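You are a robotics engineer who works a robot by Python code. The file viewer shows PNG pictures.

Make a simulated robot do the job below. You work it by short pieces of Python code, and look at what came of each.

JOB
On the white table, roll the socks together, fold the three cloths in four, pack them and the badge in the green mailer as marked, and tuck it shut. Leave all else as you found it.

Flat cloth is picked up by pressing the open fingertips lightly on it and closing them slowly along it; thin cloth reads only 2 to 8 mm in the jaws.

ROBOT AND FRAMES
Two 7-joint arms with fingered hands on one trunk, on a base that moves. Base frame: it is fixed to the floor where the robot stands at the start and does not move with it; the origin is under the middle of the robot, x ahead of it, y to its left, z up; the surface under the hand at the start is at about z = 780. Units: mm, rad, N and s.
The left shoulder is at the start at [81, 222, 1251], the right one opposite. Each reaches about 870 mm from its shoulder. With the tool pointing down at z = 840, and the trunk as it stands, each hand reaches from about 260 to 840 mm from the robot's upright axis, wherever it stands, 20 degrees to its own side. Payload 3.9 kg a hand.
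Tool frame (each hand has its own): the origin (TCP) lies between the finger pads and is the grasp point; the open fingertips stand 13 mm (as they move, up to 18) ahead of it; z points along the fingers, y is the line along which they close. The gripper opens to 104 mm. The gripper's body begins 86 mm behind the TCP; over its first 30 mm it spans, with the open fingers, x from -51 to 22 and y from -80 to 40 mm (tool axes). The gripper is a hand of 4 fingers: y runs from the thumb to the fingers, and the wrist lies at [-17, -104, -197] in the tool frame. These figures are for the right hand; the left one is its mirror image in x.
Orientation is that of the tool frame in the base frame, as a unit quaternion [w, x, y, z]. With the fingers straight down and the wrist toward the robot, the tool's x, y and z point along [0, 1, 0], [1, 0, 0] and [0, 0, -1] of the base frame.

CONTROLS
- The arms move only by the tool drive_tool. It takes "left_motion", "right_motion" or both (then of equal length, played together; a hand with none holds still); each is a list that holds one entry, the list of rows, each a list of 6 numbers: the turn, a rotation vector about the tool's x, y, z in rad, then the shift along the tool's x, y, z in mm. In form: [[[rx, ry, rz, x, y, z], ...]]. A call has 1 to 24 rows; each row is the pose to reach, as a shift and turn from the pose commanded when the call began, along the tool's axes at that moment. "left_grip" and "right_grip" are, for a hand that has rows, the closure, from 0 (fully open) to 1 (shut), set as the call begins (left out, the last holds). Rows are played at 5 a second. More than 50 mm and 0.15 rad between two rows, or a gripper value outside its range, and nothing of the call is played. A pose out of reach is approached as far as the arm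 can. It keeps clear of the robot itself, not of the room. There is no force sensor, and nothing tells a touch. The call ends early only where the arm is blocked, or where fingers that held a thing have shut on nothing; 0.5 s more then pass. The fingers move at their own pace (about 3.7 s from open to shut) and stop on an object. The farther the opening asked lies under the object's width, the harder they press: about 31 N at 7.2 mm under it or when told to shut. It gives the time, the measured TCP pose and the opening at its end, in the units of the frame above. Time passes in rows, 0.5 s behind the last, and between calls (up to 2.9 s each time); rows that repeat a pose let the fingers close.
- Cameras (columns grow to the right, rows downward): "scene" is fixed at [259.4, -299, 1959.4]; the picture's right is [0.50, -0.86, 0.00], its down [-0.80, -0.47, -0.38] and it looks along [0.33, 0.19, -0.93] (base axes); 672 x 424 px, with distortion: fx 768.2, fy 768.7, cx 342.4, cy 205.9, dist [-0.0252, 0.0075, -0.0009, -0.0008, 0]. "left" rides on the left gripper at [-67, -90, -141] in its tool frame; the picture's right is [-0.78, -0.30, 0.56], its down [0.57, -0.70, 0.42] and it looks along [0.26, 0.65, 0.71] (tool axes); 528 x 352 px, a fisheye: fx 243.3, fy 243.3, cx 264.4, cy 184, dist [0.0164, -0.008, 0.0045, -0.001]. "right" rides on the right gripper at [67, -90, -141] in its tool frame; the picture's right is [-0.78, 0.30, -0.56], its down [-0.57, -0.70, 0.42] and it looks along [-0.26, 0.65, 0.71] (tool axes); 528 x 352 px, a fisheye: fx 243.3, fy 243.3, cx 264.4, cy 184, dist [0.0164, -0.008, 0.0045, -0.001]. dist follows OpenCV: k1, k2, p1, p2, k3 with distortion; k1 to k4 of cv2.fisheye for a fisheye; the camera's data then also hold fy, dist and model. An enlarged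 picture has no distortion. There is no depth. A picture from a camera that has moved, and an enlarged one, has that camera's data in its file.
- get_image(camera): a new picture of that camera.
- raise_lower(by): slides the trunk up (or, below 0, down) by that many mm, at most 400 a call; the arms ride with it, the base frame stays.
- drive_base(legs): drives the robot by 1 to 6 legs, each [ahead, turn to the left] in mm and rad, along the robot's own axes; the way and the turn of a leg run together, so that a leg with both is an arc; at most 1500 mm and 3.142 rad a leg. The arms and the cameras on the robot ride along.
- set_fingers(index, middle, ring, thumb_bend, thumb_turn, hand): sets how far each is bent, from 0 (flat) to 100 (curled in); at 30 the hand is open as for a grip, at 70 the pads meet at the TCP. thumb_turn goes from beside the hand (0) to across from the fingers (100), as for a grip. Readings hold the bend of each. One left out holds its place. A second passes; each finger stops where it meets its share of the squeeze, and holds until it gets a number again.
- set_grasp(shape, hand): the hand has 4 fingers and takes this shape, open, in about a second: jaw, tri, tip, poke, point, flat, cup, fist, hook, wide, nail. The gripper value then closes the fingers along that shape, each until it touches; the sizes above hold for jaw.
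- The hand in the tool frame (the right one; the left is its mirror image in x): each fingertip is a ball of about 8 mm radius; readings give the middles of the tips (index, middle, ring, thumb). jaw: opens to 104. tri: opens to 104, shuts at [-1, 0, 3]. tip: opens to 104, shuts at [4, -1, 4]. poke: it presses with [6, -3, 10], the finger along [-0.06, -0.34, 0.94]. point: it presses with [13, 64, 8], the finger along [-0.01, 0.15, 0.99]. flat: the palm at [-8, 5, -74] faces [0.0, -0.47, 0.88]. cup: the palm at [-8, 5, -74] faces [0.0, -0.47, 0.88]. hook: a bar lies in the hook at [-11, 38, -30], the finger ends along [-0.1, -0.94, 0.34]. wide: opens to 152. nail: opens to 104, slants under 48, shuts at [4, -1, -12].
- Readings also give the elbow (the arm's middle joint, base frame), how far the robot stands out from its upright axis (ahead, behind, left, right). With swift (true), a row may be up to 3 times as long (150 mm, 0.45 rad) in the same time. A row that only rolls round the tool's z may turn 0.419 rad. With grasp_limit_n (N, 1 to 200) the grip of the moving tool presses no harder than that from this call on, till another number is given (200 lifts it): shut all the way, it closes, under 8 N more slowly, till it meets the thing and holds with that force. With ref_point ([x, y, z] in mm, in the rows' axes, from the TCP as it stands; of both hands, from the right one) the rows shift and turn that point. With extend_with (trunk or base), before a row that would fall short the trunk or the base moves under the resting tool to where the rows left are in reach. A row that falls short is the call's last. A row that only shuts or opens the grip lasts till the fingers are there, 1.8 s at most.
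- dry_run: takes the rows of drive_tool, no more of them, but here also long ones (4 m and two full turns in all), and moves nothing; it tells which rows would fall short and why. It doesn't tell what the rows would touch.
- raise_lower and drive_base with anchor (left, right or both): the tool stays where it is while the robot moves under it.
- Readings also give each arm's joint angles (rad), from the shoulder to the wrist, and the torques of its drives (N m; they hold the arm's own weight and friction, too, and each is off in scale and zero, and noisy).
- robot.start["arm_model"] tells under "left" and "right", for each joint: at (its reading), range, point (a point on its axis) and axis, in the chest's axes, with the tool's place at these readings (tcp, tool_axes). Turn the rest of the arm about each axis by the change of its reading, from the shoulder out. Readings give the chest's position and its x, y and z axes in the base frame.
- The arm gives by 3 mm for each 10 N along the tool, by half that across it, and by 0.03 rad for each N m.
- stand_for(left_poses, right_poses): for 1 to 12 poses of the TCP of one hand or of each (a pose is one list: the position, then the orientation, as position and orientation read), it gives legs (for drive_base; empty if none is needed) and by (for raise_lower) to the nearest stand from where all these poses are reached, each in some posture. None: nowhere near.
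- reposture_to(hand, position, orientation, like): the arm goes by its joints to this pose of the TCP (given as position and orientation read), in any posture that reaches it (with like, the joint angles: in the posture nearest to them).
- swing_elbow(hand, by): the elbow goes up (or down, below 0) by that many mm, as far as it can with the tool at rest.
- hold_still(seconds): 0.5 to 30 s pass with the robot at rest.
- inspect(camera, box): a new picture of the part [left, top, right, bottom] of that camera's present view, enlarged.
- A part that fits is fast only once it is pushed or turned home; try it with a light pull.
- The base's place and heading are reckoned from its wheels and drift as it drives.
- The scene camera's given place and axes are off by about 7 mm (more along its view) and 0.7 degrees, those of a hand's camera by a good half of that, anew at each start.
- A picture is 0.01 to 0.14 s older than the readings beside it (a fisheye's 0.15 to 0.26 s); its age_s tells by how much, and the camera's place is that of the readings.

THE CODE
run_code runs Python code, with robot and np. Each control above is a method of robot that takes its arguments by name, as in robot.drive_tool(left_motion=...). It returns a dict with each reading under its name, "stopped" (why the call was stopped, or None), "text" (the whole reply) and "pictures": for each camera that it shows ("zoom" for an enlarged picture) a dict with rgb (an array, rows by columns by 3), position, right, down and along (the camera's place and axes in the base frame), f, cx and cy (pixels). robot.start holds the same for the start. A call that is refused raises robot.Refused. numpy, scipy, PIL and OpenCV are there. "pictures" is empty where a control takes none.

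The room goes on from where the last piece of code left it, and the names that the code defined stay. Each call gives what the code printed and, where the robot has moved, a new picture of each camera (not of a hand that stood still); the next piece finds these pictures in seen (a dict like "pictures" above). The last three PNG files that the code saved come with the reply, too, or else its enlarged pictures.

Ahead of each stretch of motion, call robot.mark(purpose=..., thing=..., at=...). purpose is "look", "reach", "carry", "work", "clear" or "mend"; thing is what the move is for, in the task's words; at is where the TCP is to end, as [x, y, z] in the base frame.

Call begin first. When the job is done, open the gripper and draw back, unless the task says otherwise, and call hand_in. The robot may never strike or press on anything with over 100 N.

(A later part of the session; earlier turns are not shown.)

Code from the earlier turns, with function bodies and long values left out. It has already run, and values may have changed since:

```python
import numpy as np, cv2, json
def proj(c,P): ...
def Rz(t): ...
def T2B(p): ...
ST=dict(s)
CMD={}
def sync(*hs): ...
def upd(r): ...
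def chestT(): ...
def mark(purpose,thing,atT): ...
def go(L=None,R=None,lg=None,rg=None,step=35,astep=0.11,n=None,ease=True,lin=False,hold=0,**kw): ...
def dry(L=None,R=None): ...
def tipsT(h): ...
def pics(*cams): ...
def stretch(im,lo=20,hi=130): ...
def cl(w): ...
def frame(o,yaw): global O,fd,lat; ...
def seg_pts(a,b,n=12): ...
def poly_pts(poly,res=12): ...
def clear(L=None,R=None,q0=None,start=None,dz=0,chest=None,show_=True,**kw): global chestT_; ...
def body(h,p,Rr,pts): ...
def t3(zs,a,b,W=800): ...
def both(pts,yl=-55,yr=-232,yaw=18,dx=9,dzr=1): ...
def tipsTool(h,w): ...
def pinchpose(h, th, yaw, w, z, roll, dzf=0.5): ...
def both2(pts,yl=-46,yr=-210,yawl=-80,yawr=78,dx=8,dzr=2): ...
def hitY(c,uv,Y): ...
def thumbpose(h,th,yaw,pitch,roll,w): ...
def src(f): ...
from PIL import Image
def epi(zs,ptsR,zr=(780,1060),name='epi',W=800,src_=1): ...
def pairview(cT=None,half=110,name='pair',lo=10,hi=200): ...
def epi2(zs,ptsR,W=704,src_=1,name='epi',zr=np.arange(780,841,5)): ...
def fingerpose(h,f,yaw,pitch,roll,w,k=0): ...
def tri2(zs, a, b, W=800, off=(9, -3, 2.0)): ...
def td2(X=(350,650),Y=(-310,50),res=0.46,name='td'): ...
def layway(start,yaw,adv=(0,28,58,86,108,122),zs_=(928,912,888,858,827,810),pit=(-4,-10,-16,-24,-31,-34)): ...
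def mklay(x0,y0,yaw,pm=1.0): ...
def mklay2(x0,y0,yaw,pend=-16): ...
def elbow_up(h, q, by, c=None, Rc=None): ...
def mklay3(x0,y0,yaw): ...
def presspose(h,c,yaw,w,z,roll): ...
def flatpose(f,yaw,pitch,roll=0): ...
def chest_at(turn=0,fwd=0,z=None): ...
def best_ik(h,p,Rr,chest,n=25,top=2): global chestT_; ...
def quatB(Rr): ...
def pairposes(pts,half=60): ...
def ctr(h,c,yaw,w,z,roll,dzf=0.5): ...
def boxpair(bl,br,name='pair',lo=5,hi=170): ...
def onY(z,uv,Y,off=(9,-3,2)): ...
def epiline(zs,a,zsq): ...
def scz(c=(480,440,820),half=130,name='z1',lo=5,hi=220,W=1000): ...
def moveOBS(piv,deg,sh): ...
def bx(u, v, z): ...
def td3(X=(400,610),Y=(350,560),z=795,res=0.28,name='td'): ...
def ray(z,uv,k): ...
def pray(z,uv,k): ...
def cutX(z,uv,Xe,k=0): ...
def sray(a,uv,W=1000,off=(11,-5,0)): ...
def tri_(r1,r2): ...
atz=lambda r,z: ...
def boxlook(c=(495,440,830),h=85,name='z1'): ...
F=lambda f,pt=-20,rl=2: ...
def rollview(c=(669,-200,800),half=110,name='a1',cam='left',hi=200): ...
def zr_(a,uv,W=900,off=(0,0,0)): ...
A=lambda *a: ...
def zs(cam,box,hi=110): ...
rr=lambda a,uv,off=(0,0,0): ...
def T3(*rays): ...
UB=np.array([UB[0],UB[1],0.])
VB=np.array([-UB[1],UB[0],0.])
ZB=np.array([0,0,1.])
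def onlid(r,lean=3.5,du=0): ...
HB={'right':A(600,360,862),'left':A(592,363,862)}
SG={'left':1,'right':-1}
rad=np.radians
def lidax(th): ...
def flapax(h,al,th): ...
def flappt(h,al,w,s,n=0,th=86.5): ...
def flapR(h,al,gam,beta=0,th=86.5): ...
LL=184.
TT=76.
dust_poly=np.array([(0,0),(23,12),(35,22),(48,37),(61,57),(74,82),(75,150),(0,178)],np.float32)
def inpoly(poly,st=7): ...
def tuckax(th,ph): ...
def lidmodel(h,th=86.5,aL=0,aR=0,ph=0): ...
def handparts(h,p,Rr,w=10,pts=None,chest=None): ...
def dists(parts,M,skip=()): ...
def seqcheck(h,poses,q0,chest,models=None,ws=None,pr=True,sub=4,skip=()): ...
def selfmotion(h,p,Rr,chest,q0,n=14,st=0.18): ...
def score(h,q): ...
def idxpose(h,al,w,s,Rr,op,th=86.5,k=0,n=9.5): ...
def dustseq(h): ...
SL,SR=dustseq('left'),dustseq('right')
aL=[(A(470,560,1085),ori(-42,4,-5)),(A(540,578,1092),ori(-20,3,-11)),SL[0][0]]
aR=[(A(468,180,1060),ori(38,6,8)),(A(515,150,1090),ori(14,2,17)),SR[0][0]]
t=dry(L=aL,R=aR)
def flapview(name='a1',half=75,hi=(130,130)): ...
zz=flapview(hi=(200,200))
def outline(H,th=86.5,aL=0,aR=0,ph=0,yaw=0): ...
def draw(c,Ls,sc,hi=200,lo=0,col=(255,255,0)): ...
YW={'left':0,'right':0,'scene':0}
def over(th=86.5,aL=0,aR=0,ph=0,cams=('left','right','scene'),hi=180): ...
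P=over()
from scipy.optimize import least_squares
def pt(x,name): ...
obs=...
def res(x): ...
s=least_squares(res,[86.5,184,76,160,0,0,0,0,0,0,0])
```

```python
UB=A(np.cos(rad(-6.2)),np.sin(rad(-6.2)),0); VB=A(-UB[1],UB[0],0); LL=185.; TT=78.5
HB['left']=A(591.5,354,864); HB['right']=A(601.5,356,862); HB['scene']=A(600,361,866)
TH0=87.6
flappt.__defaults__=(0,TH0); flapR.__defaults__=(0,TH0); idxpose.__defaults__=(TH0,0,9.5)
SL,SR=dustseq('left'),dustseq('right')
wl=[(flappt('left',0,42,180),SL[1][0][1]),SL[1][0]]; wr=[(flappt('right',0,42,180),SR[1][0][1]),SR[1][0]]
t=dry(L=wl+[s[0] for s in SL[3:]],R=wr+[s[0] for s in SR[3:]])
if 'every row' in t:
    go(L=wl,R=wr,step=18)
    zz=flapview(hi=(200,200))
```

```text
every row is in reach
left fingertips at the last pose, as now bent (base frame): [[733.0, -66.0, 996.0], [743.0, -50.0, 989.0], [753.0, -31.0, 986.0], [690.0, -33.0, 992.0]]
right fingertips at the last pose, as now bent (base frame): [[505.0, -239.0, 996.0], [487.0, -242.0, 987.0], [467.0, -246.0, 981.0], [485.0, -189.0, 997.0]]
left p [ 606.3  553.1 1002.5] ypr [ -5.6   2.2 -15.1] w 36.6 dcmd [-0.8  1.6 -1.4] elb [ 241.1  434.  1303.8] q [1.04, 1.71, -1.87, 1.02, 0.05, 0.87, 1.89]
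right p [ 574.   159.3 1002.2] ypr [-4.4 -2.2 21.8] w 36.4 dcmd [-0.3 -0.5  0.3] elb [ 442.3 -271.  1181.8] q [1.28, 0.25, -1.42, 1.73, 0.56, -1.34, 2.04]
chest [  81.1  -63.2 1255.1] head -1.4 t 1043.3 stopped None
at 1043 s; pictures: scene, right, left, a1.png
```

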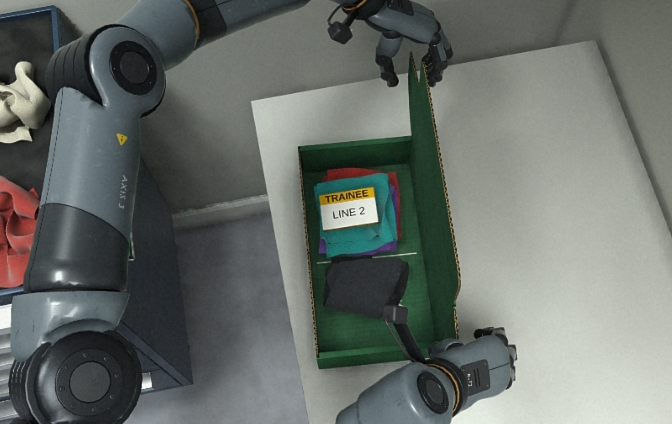

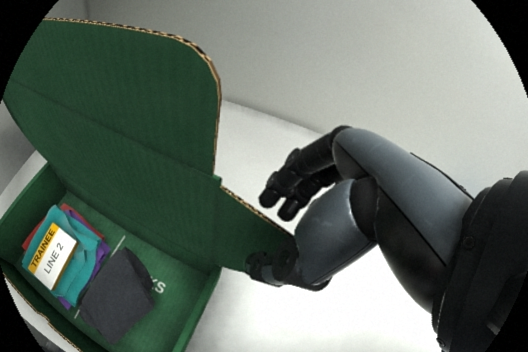

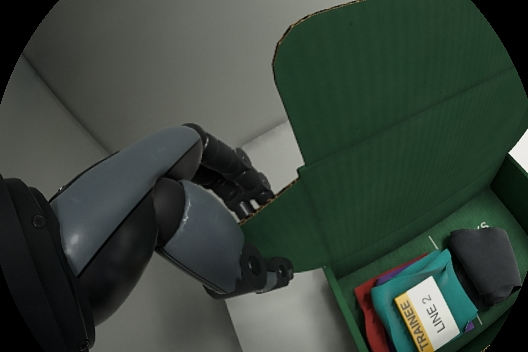

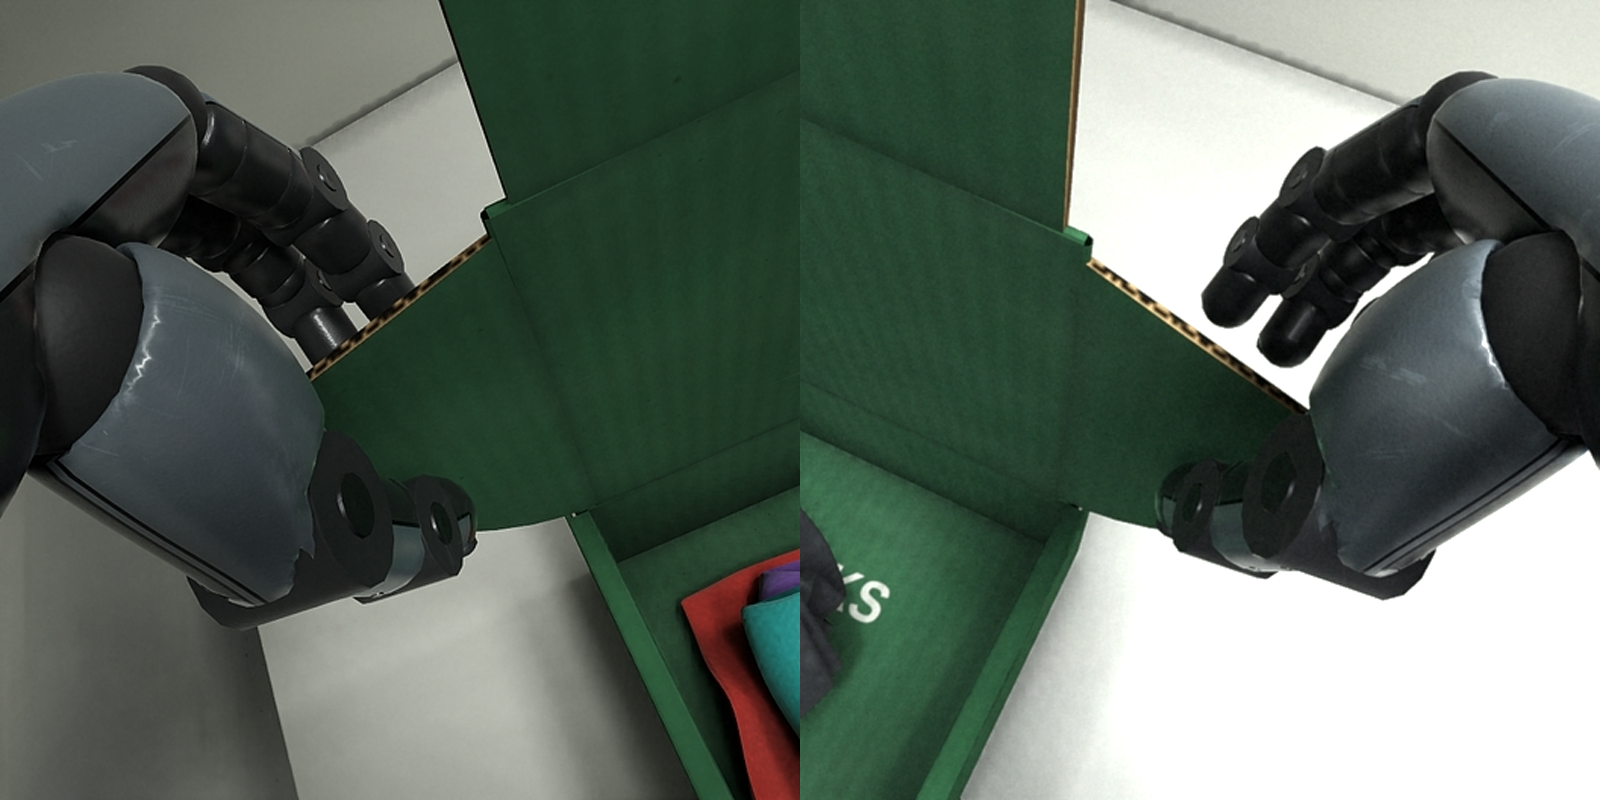

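```python
def inbox(h,x): d=x-HB[h]; return np.round([d@UB,d@VB,d[2]],1)
for h,k,uvs,i0 in(('left',0,[(482,216),(487,236),(590,513)],0),('right',1,[(290,240),(288,262),(272,508)],6)):
    for j,uv in enumerate(uvs):
        x,e=T3(obs[i0+j][2],rr(zz[k],uv)); print(h,obs[i0+j][1],inbox(h,x),e)
    print(np.round([inbox(h,t) for t in tipsT(h)]).tolist())
print('model u at s=179',-179*np.cos(rad(TH0)),'at 140',-140*np.cos(rad(TH0)))
```

```text
left Lcrease [ -8.3 160.3 184.1] [0.6, 0.6]
left Lnotch [ -8.3 161.  178.1] [0.3, 0.3]
left Lhinge [ -5.1 163.4   2.5] [1.0, 1.0]
[[19.0, 190.0, 138.0], [20.0, 210.0, 132.0], [20.0, 231.0, 131.0], [-34.0, 198.0, 135.0]]
right Rcrease [  -5.9 -160.   178.4] [0.1, 0.1]
right Rnotch [  -4.4 -159.5  168.4] [0.1, 0.1]
right Rhinge [  30.  -154.6 -114.7] [2.8, 2.8]
[[20.0, -188.0, 139.0], [20.0, -207.0, 132.0], [19.0, -228.0, 127.0], [-34.0, -198.0, 138.0]]
model u at s=179 -7.495742017526755 at 140 -5.862591522087965
at 1043 s; pictures: none, as the robot has not moved
```

```python
mark('work','green mailer',SR[-1][0][0])
go(L=[SL[2][0]],R=[SR[2][0]],n=1,hold=5,lg=cl(7),rg=cl(7),grasp_limit_n=12)
def twist(h,als):
    be=lambda a: (-5-17*a/44) if h=='right' else 0
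    return [(flappt(h,a,38,140),flapR(h,a,22 if h=='right' else 15,be(a))) for a in als]
go(L=twist('left',[12,25]),R=twist('right',[12,25]),astep=0.07)
P=over(TH0,25,25,0)
```

```text
left p [ 606.5  553.  1002.7] ypr [ -5.7   2.2 -15.1] w 7.2 dcmd [-0.6  1.5 -1.2] elb [ 241.1  434.1 1305.1] q [1.04, 1.71, -1.87, 1.02, 0.05, 0.87, 1.89]
right p [ 574.1  159.3 1002.1] ypr [-4.4 -2.2 21.8] w 9.5 dcmd [-0.2 -0.5  0.2] elb [ 442.3 -271.  1181.8] q [1.28, 0.25, -1.42, 1.73, 0.56, -1.34, 2.04]
chest [  81.1  -63.2 1255.2] head -1.4 t 1046.0 stopped None
left p [ 589.8  550.8 1003.1] ypr [ 19.2   2.  -15.7] w 5.3 dcmd [-0.9  1.1 -0.1] elb [ 187.2  435.  1337.9] q [1.06, 1.93, -1.86, 1.41, -0.08, 0.42, 2.27]
right p [ 558.5  163.9 1002.1] ypr [-25.7 -11.3  23.3] w 5.2 dcmd [-0.2 -1.2  0.9] elb [ 432.1 -239.  1164. ] q [1.24, 0.12, -1.34, 1.67, 0.62, -1.58, 2.34]
chest [  80.9  -63.5 1254.9] head -1.4 t 1048.0 stopped None
at 1048 s; pictures: scene, right, left, a1.png, a2.png, a3.png
```

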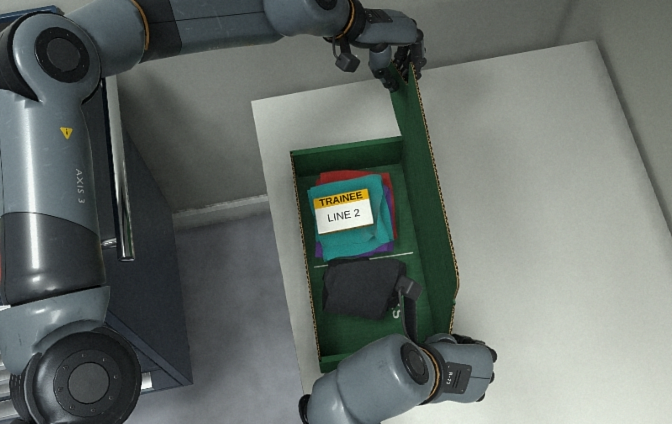

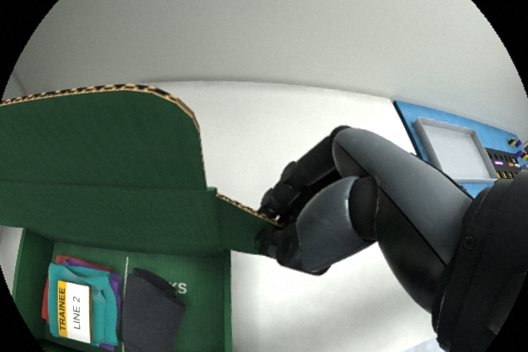

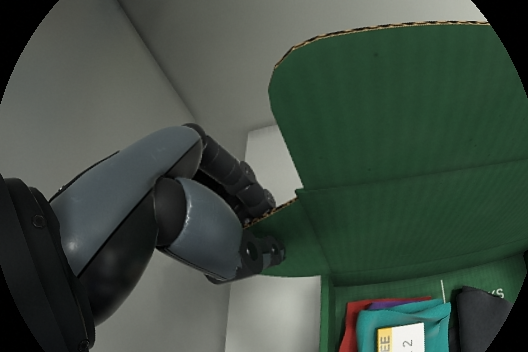

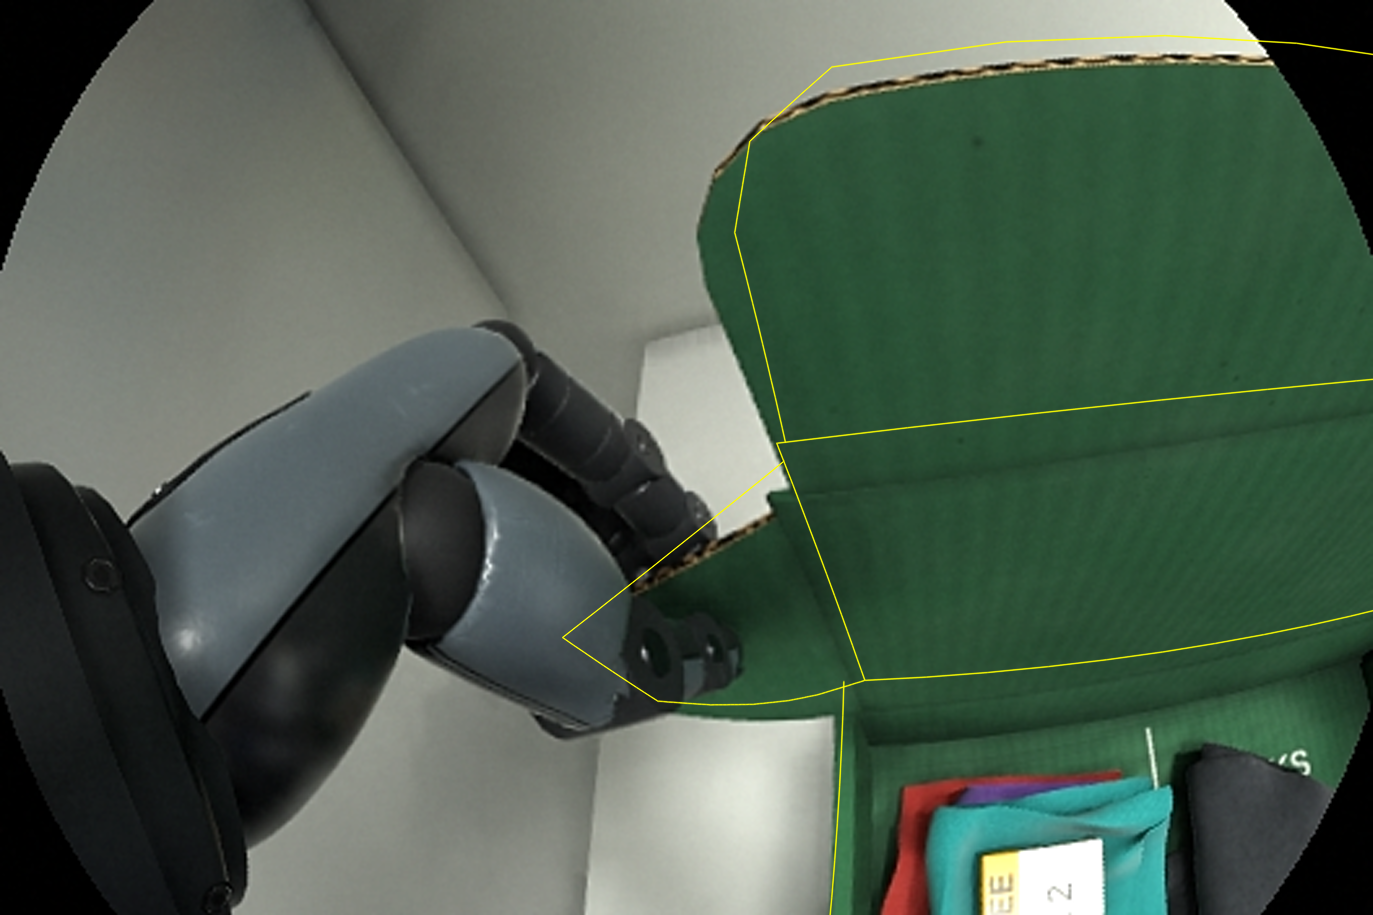

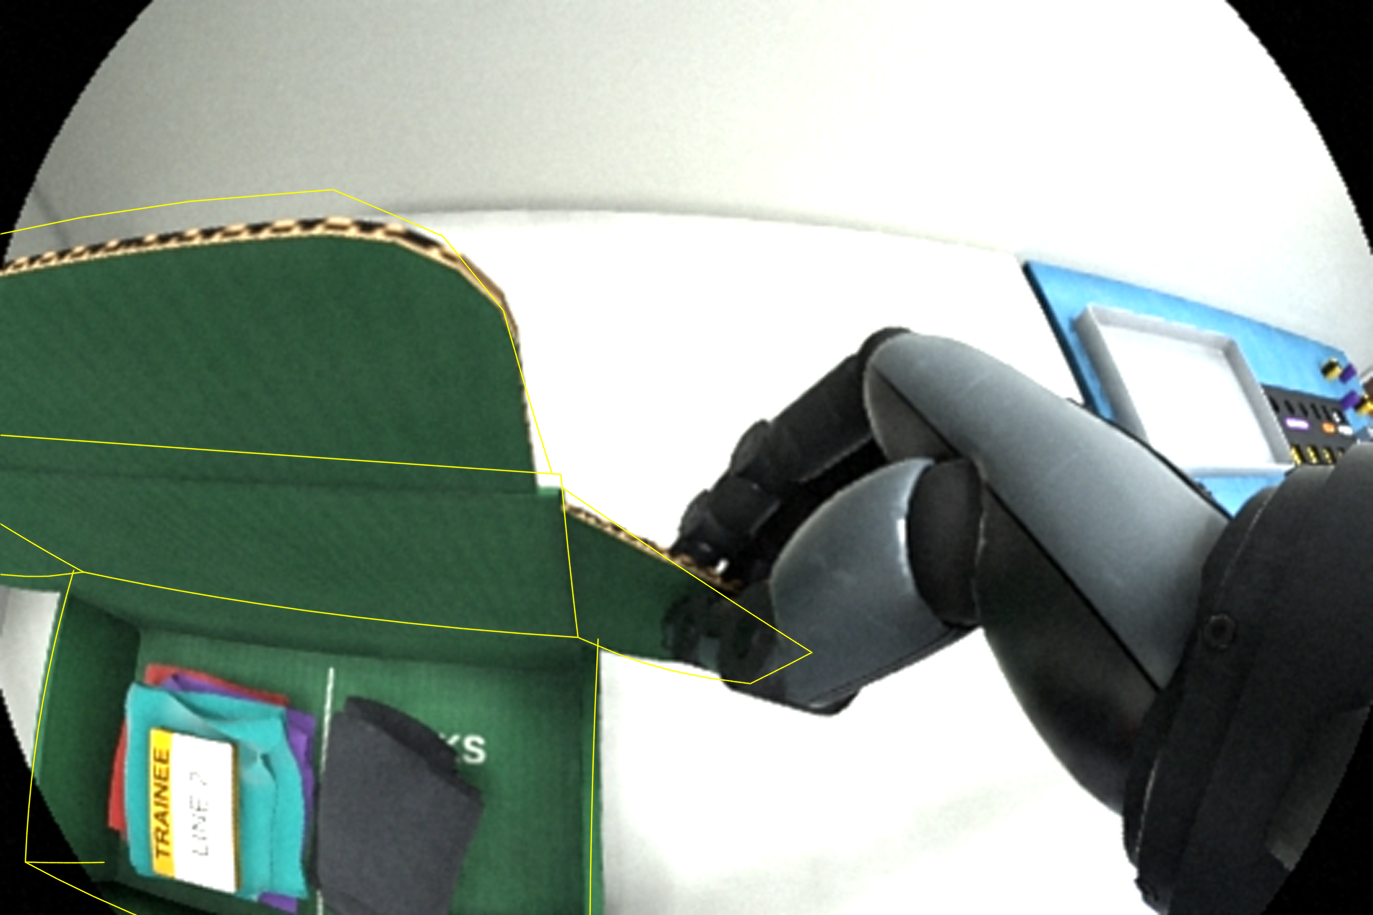

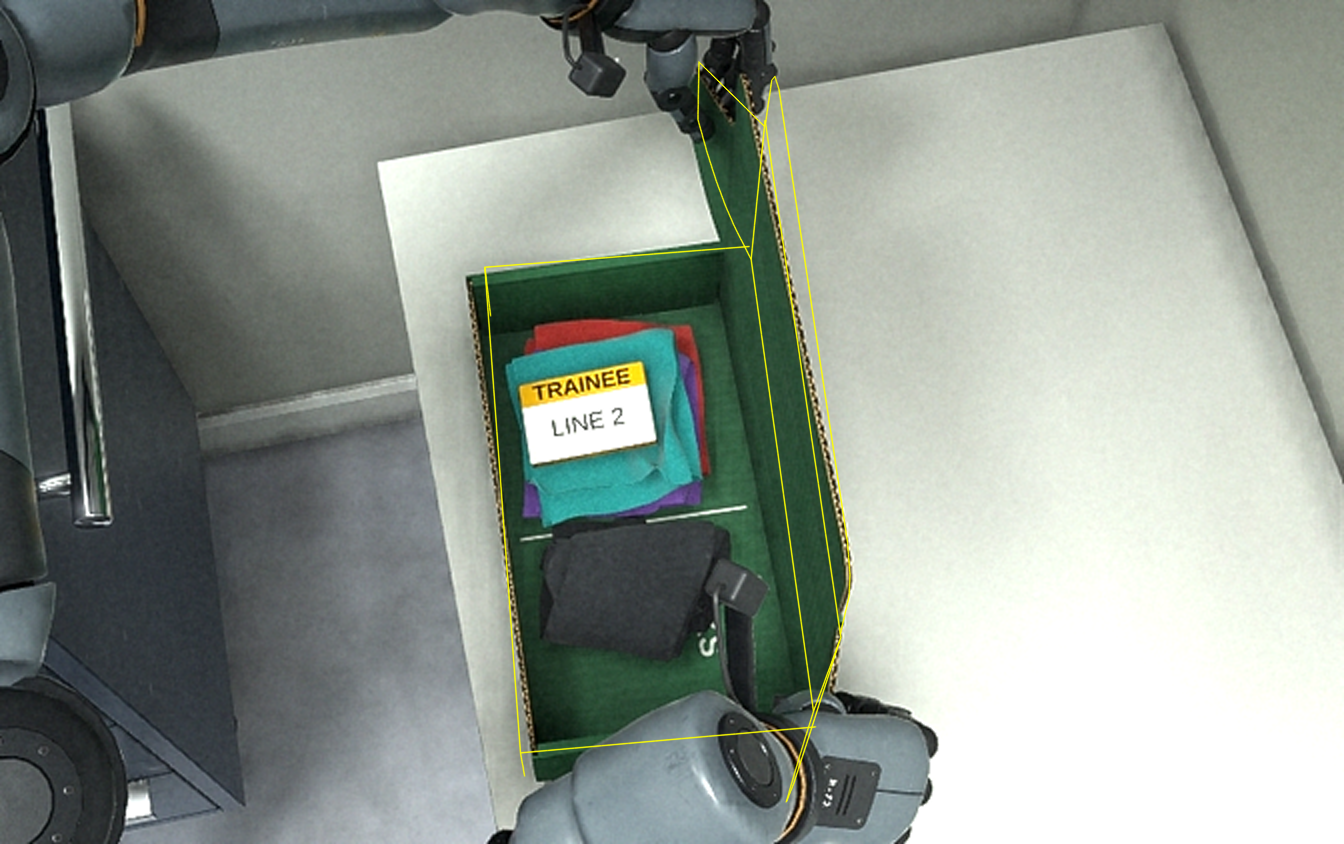

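```python
zz=flapview(hi=(170,170))
Z5=robot.inspect(camera='scene',box=[340,20,460,160])['pictures']['zoom']; Z6=robot.inspect(camera='scene',box=[400,290,520,420])['pictures']['zoom']
Image.fromarray(np.vstack([cv2.resize(stretch(k['rgb'],0,130),(1200,int(1200*k['rgb'].shape[0]/k['rgb'].shape[1])),interpolation=cv2.INTER_CUBIC) for k in (Z5,Z6)])).save('a2.png')
for h in('left','right'): print(np.round([inbox(h,t) for t in tipsT(h)]).tolist())
```

```text
[[-11.0, 192.0, 137.0], [-18.0, 208.0, 132.0], [-26.0, 225.0, 130.0], [-34.0, 191.0, 135.0]]
[[-13.0, -191.0, 139.0], [-16.0, -206.0, 131.0], [-22.0, -225.0, 126.0], [-29.0, -192.0, 140.0]]
at 1048 s; pictures: a1.png, a2.png
```

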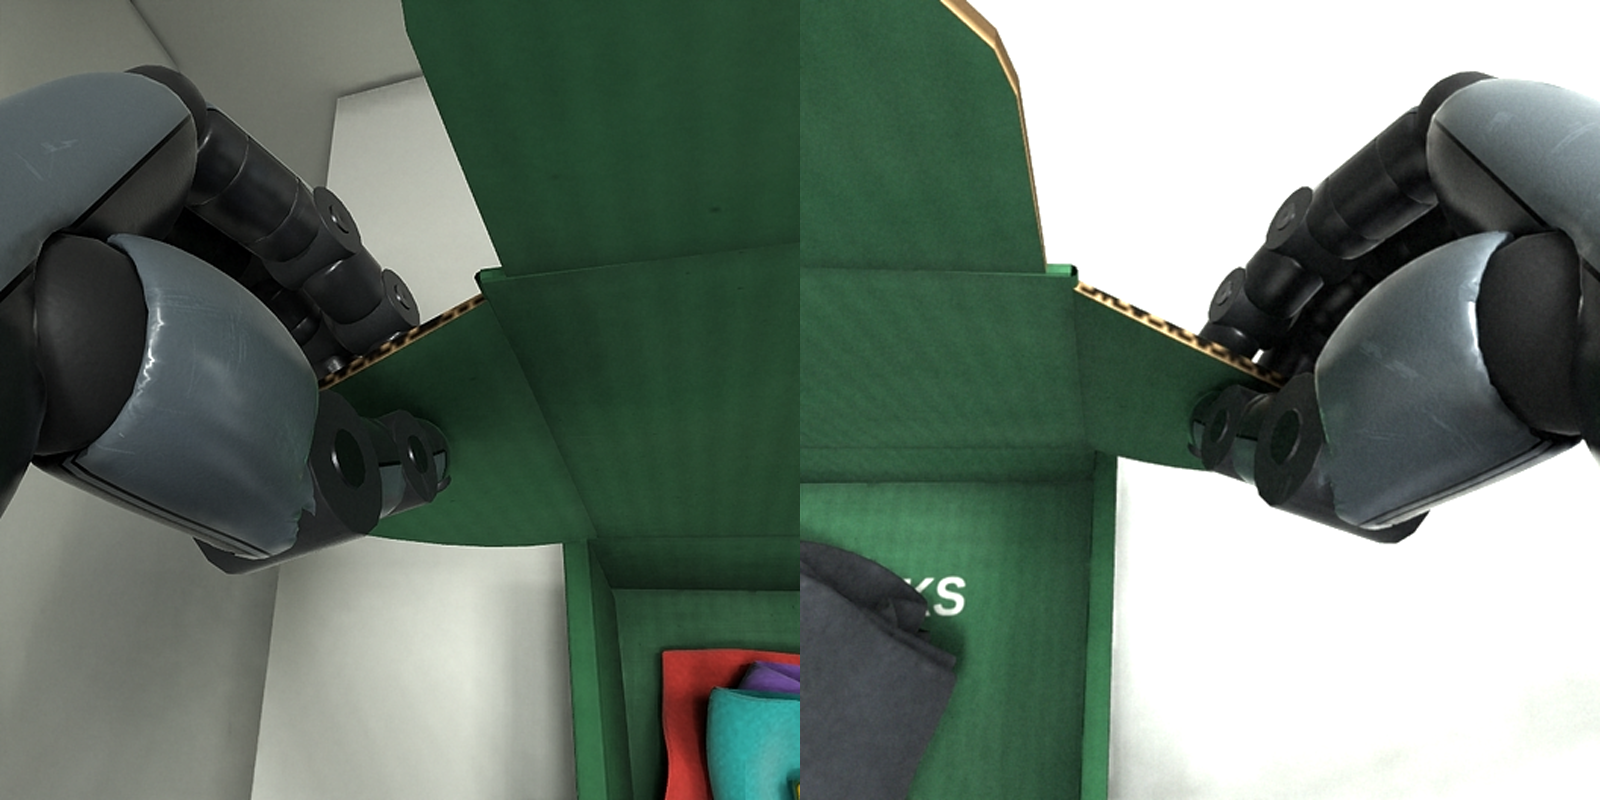

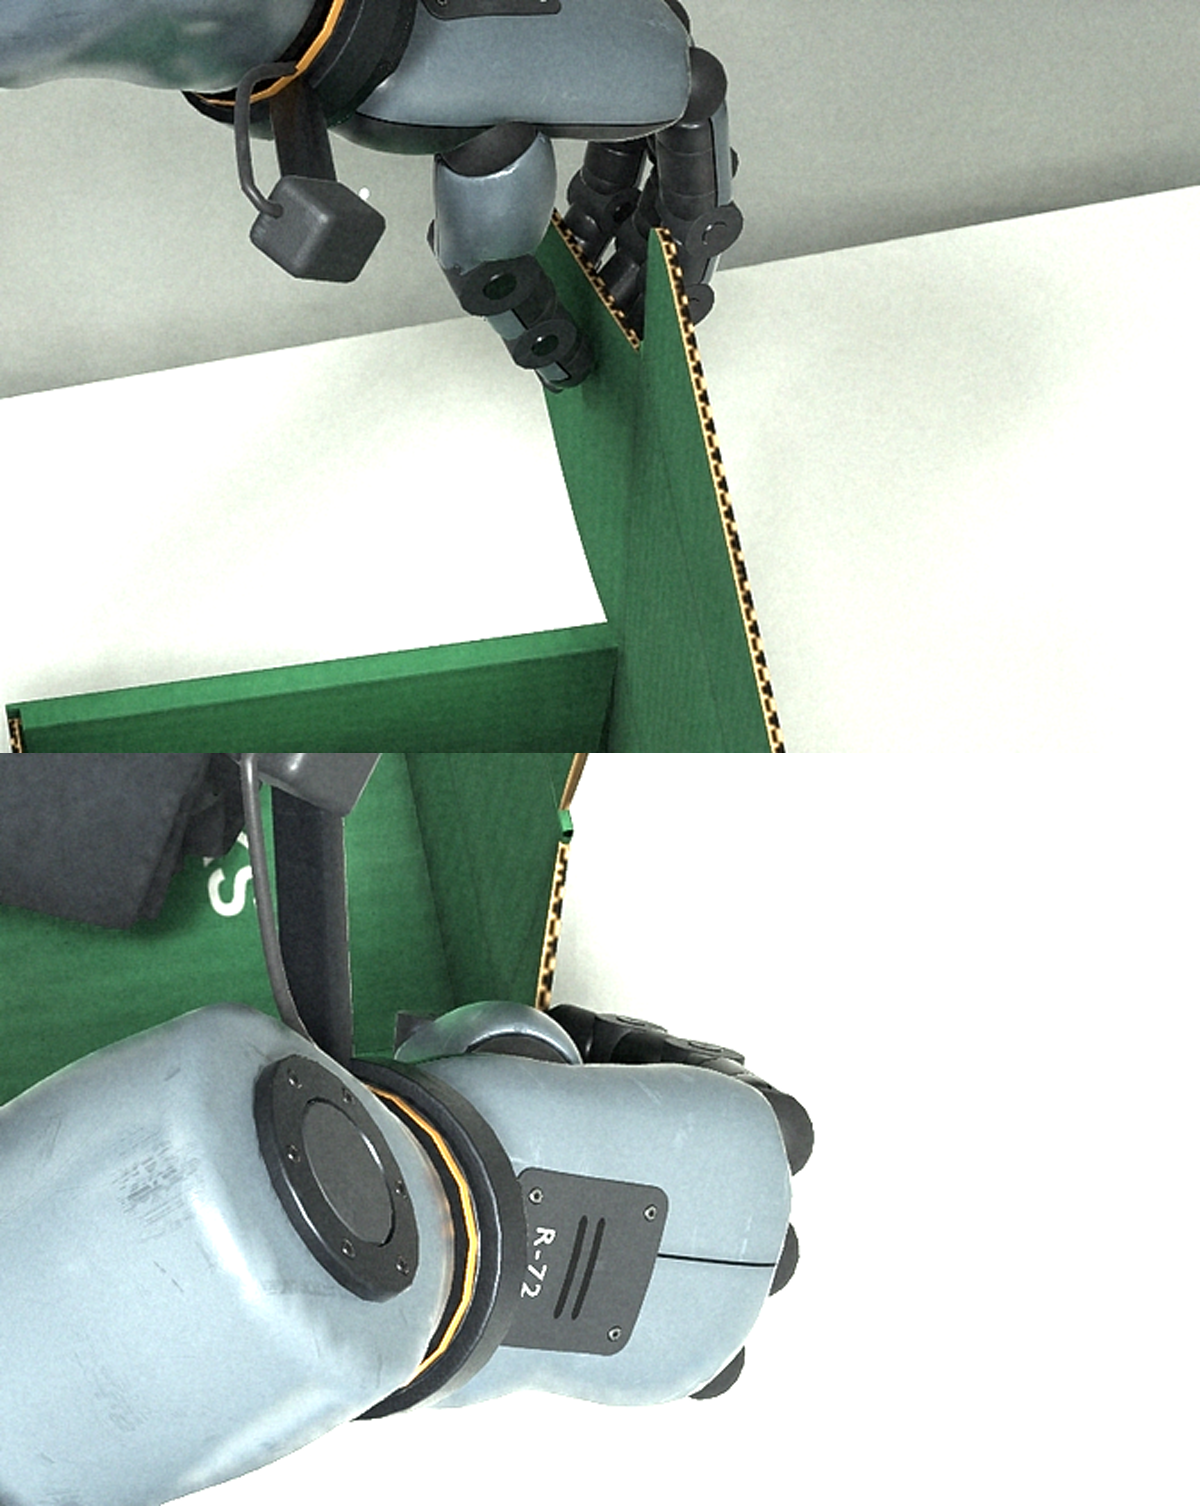

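```python
def twist2(h,ahs,lag=7):
    be=lambda a: max(-22,-5-17*a/44) if h=='right' else 0
    return [(flappt(h,a-lag*min(1,(a-25)/15+0.01),38,140)+flapax(h,a,TH0)[2]*0,flapR(h,a,22 if h=='right' else 15,be(a))) for a in ahs]
wl,wr=twist2('left',[40,52,62]),twist2('right',[40,52,62])
ch=chestT()
for h,w in(('left',wl),('right',wr)): seqcheck(h,w,ST[h+'_joint angles'],ch,[lidmodel(h,TH0,a,a,0) for a in(33,45,55)],[7]*3)
t=dry(L=wl,R=wr)
```

```text
0 [ 586.  548. 1003.] [ 34.   2. -17.] err 0 mg 0.19 7 [1.01, 1.99, -1.77, 1.51, -0.44, 0.25, 2.81] {'lid': (24, 'index'), 'dustL': (-1, 'ring')}
1 [ 579.  543. 1003.] [ 46.   1. -17.] err 0 mg 0.03 7 [-0.21, 2.14, -0.71, 1.63, -0.2, 0.06, 2.97] {'lid': (24, 'index'), 'dustL': (-1, 'ring'), 'tuck': (39, 'palm')}
2 [ 574.  539. 1003.] [ 56.   1. -17.] err 0 mg 0.03 7 [-0.39, 2.29, -0.61, 1.76, 0.08, -0.1, 2.97] {'lid': (24, 'index'), 'dustL': (-1, 'ring'), 'tuck': (34, 'cam')}
0 [ 554.  168. 1001.] [-38. -17.  25.] err 0 mg 0.34 6 [1.2, 0.05, -1.29, 1.63, 0.63, -1.67, 2.53] {'lid': (22, 'index'), 'dustR': (-1, 'ring')}
1 [ 549.  174. 1001.] [-49. -19.  25.] err 0 mg 0.24 6 [1.19, -0.03, -1.27, 1.57, 0.62, -1.77, 2.71] {'lid': (22, 'index'), 'dustR': (-1, 'ring')}
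2 [ 545.  179. 1001.] [-59. -19.  26.] err 0 mg 0.14 7 [1.19, -0.11, -1.26, 1.49, 0.61, -1.85, 2.86] {'lid': (22, 'index'), 'dustR': (-1, 'ring')}
every row is in reach
left fingertips at the last pose, as now bent (base frame): [[794.0, -80.0, 1001.0], [793.0, -62.0, 995.0], [790.0, -43.0, 993.0], [772.0, -74.0, 999.0]]
right fingertips at the last pose, as now bent (base frame): [[500.0, -298.0, 999.0], [484.0, -294.0, 990.0], [467.0, -288.0, 984.0], [498.0, -282.0, 1001.0]]
at 1048 s; pictures: scene
```

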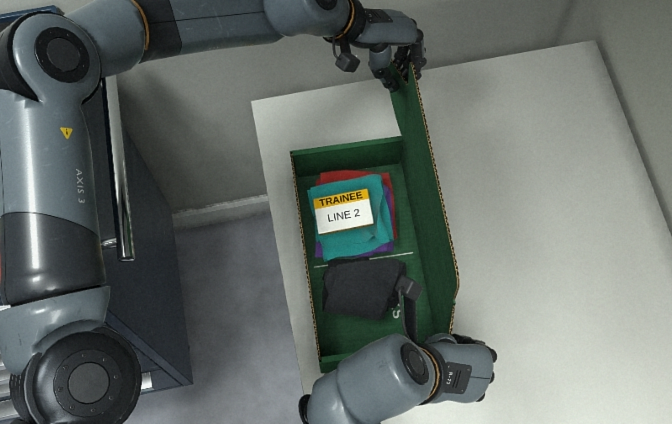

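```python
go(L=wl,R=wr,astep=0.08)
P=over(TH0,55,55,0)
```

```text
left p [ 573.9  538.5 1001.7] ypr [ 56.    0.7 -17. ] w 5.1 dcmd [-0.5 -0.2 -0.9] elb [ 218.3  389.  1419. ] q [-0.42, 2.3, -0.6, 1.74, 0.04, -0.08, 3.03]
right p [ 544.5  177.3 1001.4] ypr [-59.1 -18.5  25.4] w 5.7 dcmd [-0.6 -1.9  0.8] elb [ 421.  -185.2 1174.1] q [1.31, -0.06, -1.34, 1.52, 0.76, -1.79, 2.96]
chest [  81.2  -63.2 1256. ] head -1.4 t 1051.1 stopped None
at 1051 s; pictures: scene, right, left, a1.png, a2.png, a3.png
```

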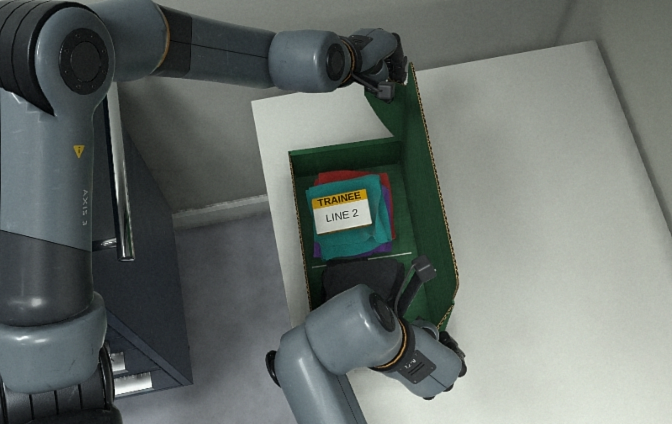

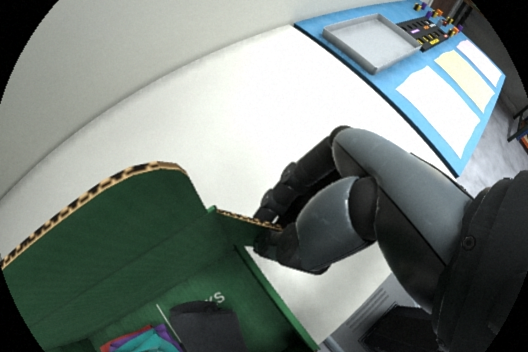

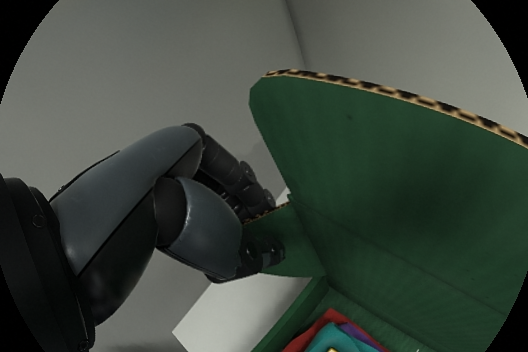

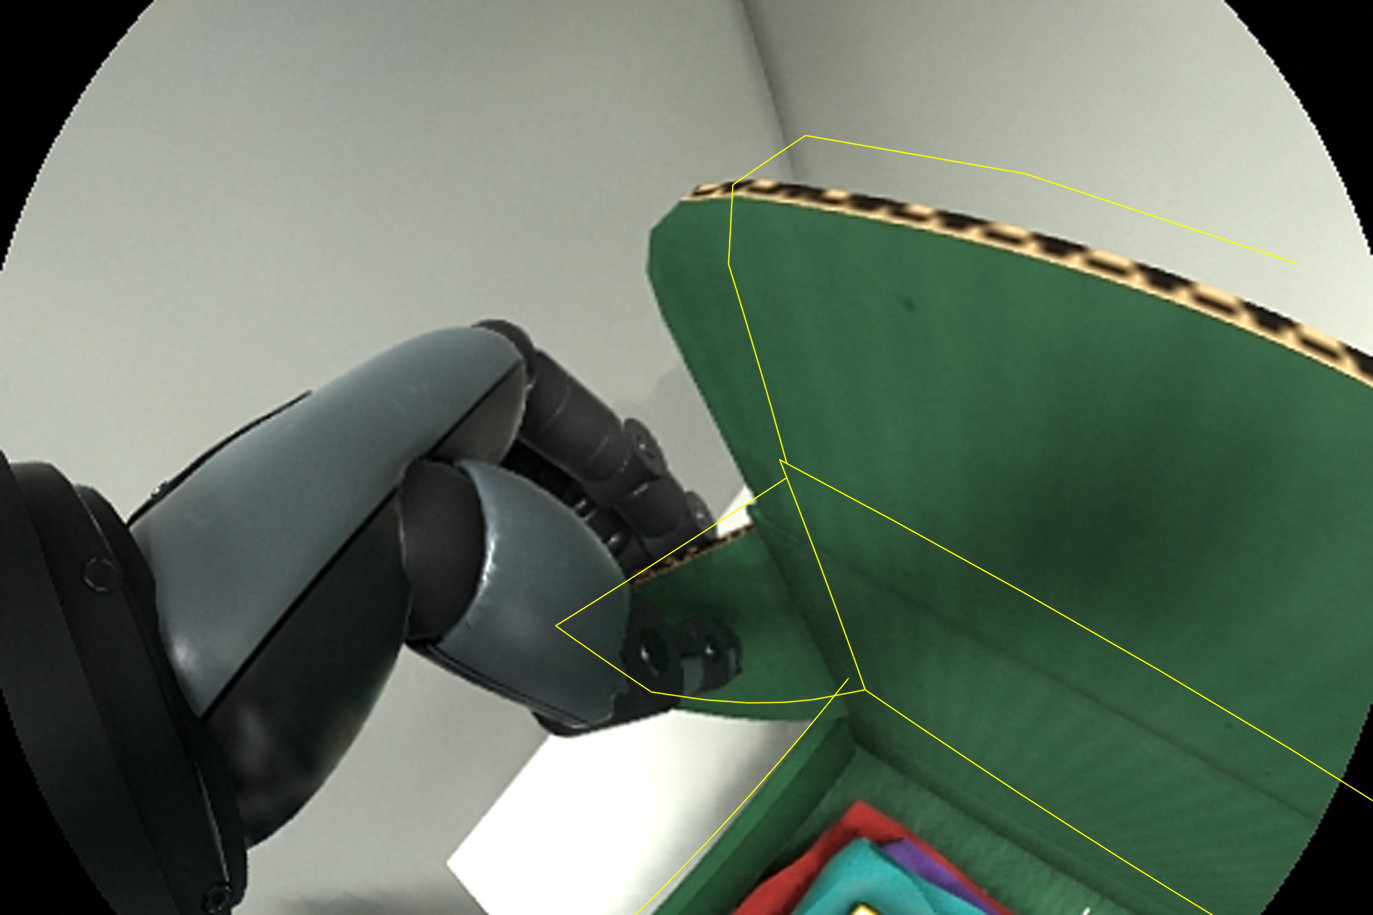

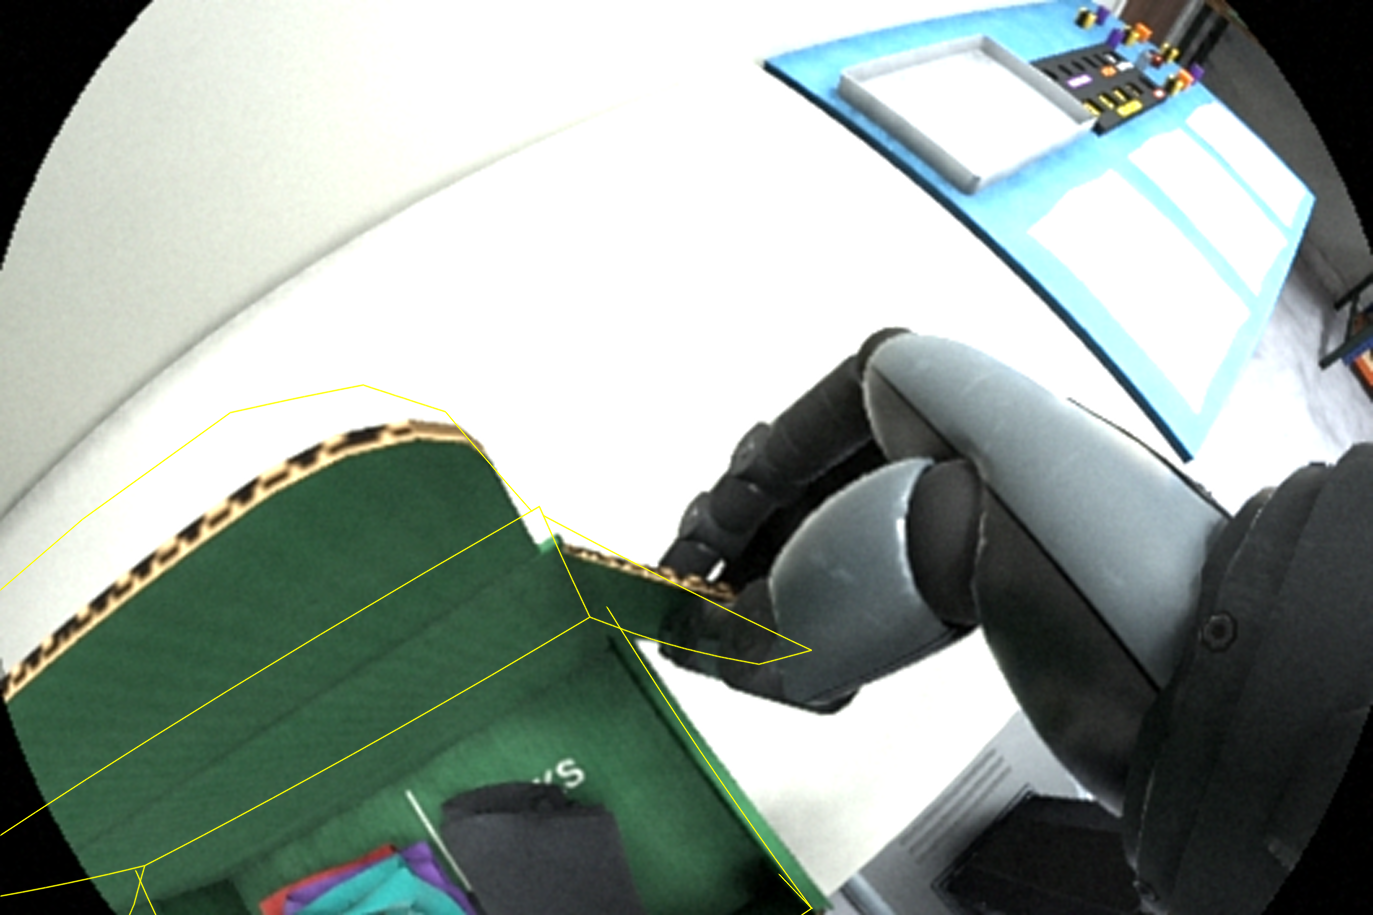

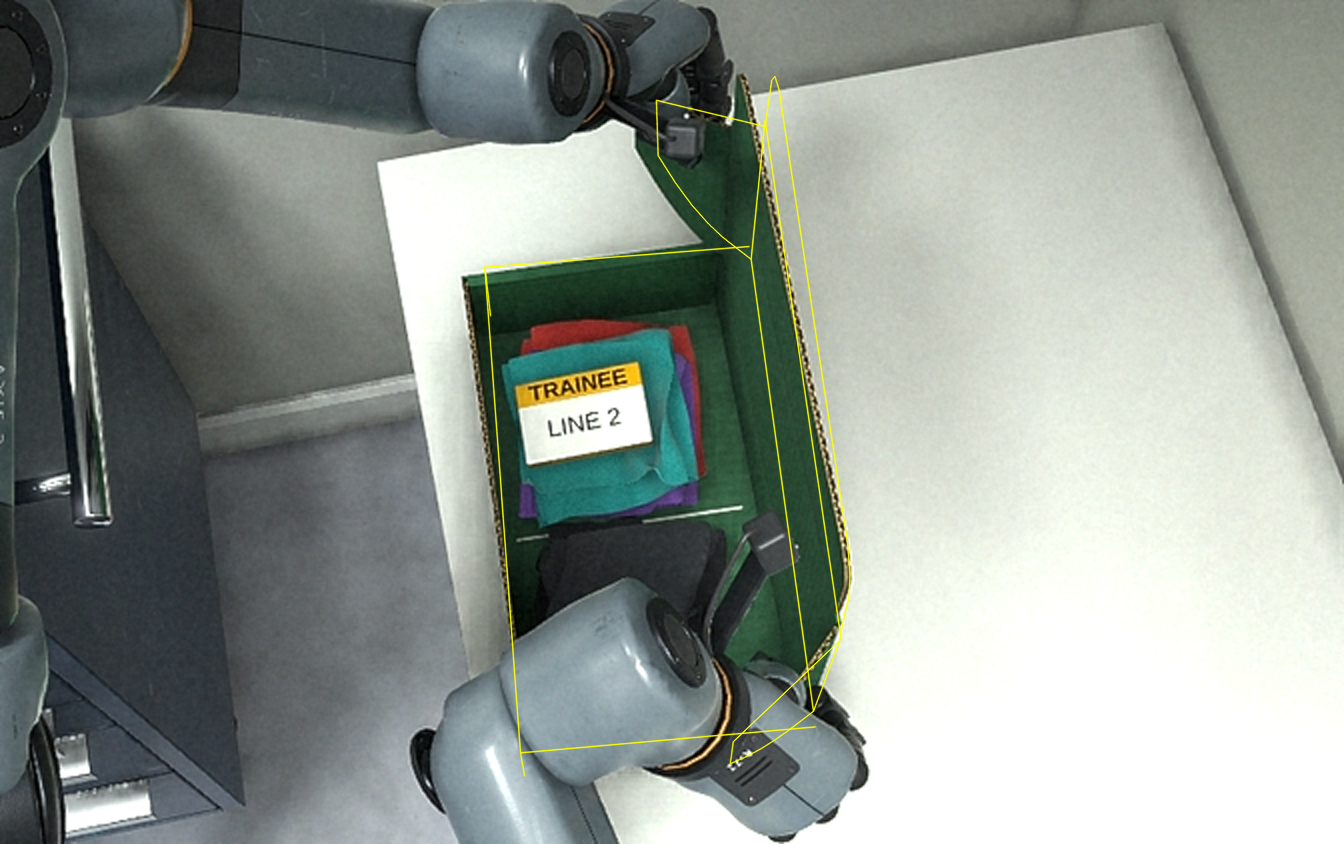

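```python
UB0,VB0=UB.copy(),VB.copy(); HB0={k:v.copy() for k,v in HB.items()}
def mp(x,name):
    # x: dx,dy,yaw,th,aL,aR,ph ; offsets from the hinge middle
    global UB,VB
    sv=UB,VB; UB,VB=UB0,VB0
    dx,dy,yaw,th,aL,aR,ph=x[:7]; es,no=lidax(th); s=1 if name[0]=='L' else -1; n=name[1:]
    _,ew,m=flapax('left' if s>0 else 'right',aL if s>0 else aR,th); et,mt=tuckax(th,ph)
    D={'crease':s*162*VB+LL*es,'notch':s*162*VB+(LL-6)*es,'hinge':s*160*VB,'wallb':s*171*VB-2*UB,'floorb':s*162*VB-2*UB-77*ZB,'wallf':s*171*VB-186*UB,'footf':s*171*VB-186*UB-80*ZB,'footb':s*171*VB-80*ZB,
       'top':s*133*VB+LL*es+TT*et,'side':s*155*VB+LL*es+(TT-22)*et,'dtop':s*160*VB+150*es+75*ew,'dlow':s*160*VB+84*es+75*ew,'linef':LINE[0]*UB-77*ZB,'lineb':LINE[1]*UB-77*ZB}
    UB,VB=sv
    return Rz(rad(yaw))@D[n]+[dx,dy,0]
LINE=[-170,-18]
ZS=robot.inspect(camera='scene',box=[180,30,580,400])['pictures']['zoom']
sr=lambda uv: sray(ZS,uv,ZS['rgb'].shape[1]*2,(0,0,0))
o0=[('Lwallf',(485,266)),('Lwallb',(743,242)),('Ldtop',(742,51)),('Rcrease',(843,640)),('Rfootf',(531,770)),('Llinef',(527,530)),('Llineb',(754,508)),('Lfloorb',(737,304))]
def res0(y):
    LINE[:]=y[4:6]; r=[]
    for nm,uv in o0:
        p,d=sr(uv); r+=list(np.cross(HB0['scene']+y[:3]+mp([0,0,y[3],TH0,0,0,0],nm)-p,d))
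    return np.r_[r,y[2]/6,y[3]/1]
s0=least_squares(res0,[0,0,0,0,-170,-18]); print(s0.x.round(1),np.linalg.norm(res0(s0.x)[:-2].reshape(-1,3),axis=1).round(1))
HB0['scene']=HB0['scene']+s0.x[:3]; YW['scene']=s0.x[3]
XS=np.array([0,0,0,TH0,50,50,0.])
def fitbox(obs,x0=None,sig=(15,15,4,5,15,15,15),setit=True):
    global XS,UB,VB
    x0=np.array(XS if x0 is None else x0,float)
    def res(x):
        r=[]
        for k,nm,(p,d) in obs:
            xx=x.copy(); xx[2]+=YW[k]; e=HB0[k]+mp(xx,nm)-p; r+=list(np.cross(e,d)/(1+min(np.linalg.norm(e),350)/300))
        return np.r_[r,(x-x0)/np.array(sig)]
    s=least_squares(res,x0); print('dx dy yaw th aL aR ph',s.x.round(1),[(o[0][0]+':'+o[1],round(float(np.linalg.norm(v)),1)) for o,v in zip(obs,res(s.x)[:3*len(obs)].reshape(-1,3))])
    if setit: setbox(s.x)
    return s.x
def setbox(x):
    global XS,UB,VB
    XS=np.array(x,float); UB=Rz(rad(x[2]))@UB0; VB=Rz(rad(x[2]))@VB0
    for k in HB: HB[k]=HB0[k]+[x[0],x[1],0]
fr=lambda k,uv: sray(P[k],uv,1372.8,(0,0,0))
ob=[('scene',n,sr(uv)) for n,uv in [('Lwallf',(463,277)),('Rcrease',(838,622)),('Ldlow',(636,147)),('Llinef',(517,541)),('Llineb',(741,508)),('Lfloorb',(713,305)),('Ltop',(746,80))]]
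ob+=[('left',n,fr('left',uv)) for n,uv in [('Lnotch',(752,525)),('Lcrease',(752,503)),('Lside',(648,268)),('Lfloorb',(857,752))]]
ob+=[('right',n,fr('right',uv)) for n,uv in [('Rnotch',(565,545)),('Rcrease',(558,535)),('Rwallb',(636,640))]]
fitbox(ob)
P=over(*XS[3:7])
```

```text
[   2.6    5.3  -10.8    0.5 -173.1  -10.7] [0.7 1.9 1.5 2.8 2.5 0.4 0.3 0.9]
dx dy yaw th aL aR ph [-14.    1.3   0.8  88.9  49.7  50.    1.7] [('s:Lwallf', 1.5), ('s:Rcrease', 4.2), ('s:Ldlow', 0.8), ('s:Llinef', 3.7), ('s:Llineb', 2.3), ('s:Lfloorb', 0.7), ('s:Ltop', 3.6), ('l:Lnotch', 2.6), ('l:Lcrease', 2.5), ('l:Lside', 3.8), ('l:Lfloorb', 1.8), ('r:Rnotch', 1.5), ('r:Rcrease', 1.3), ('r:Rwallb', 4.6)]
at 1051 s; pictures: a1.png, a2.png, a3.png
```

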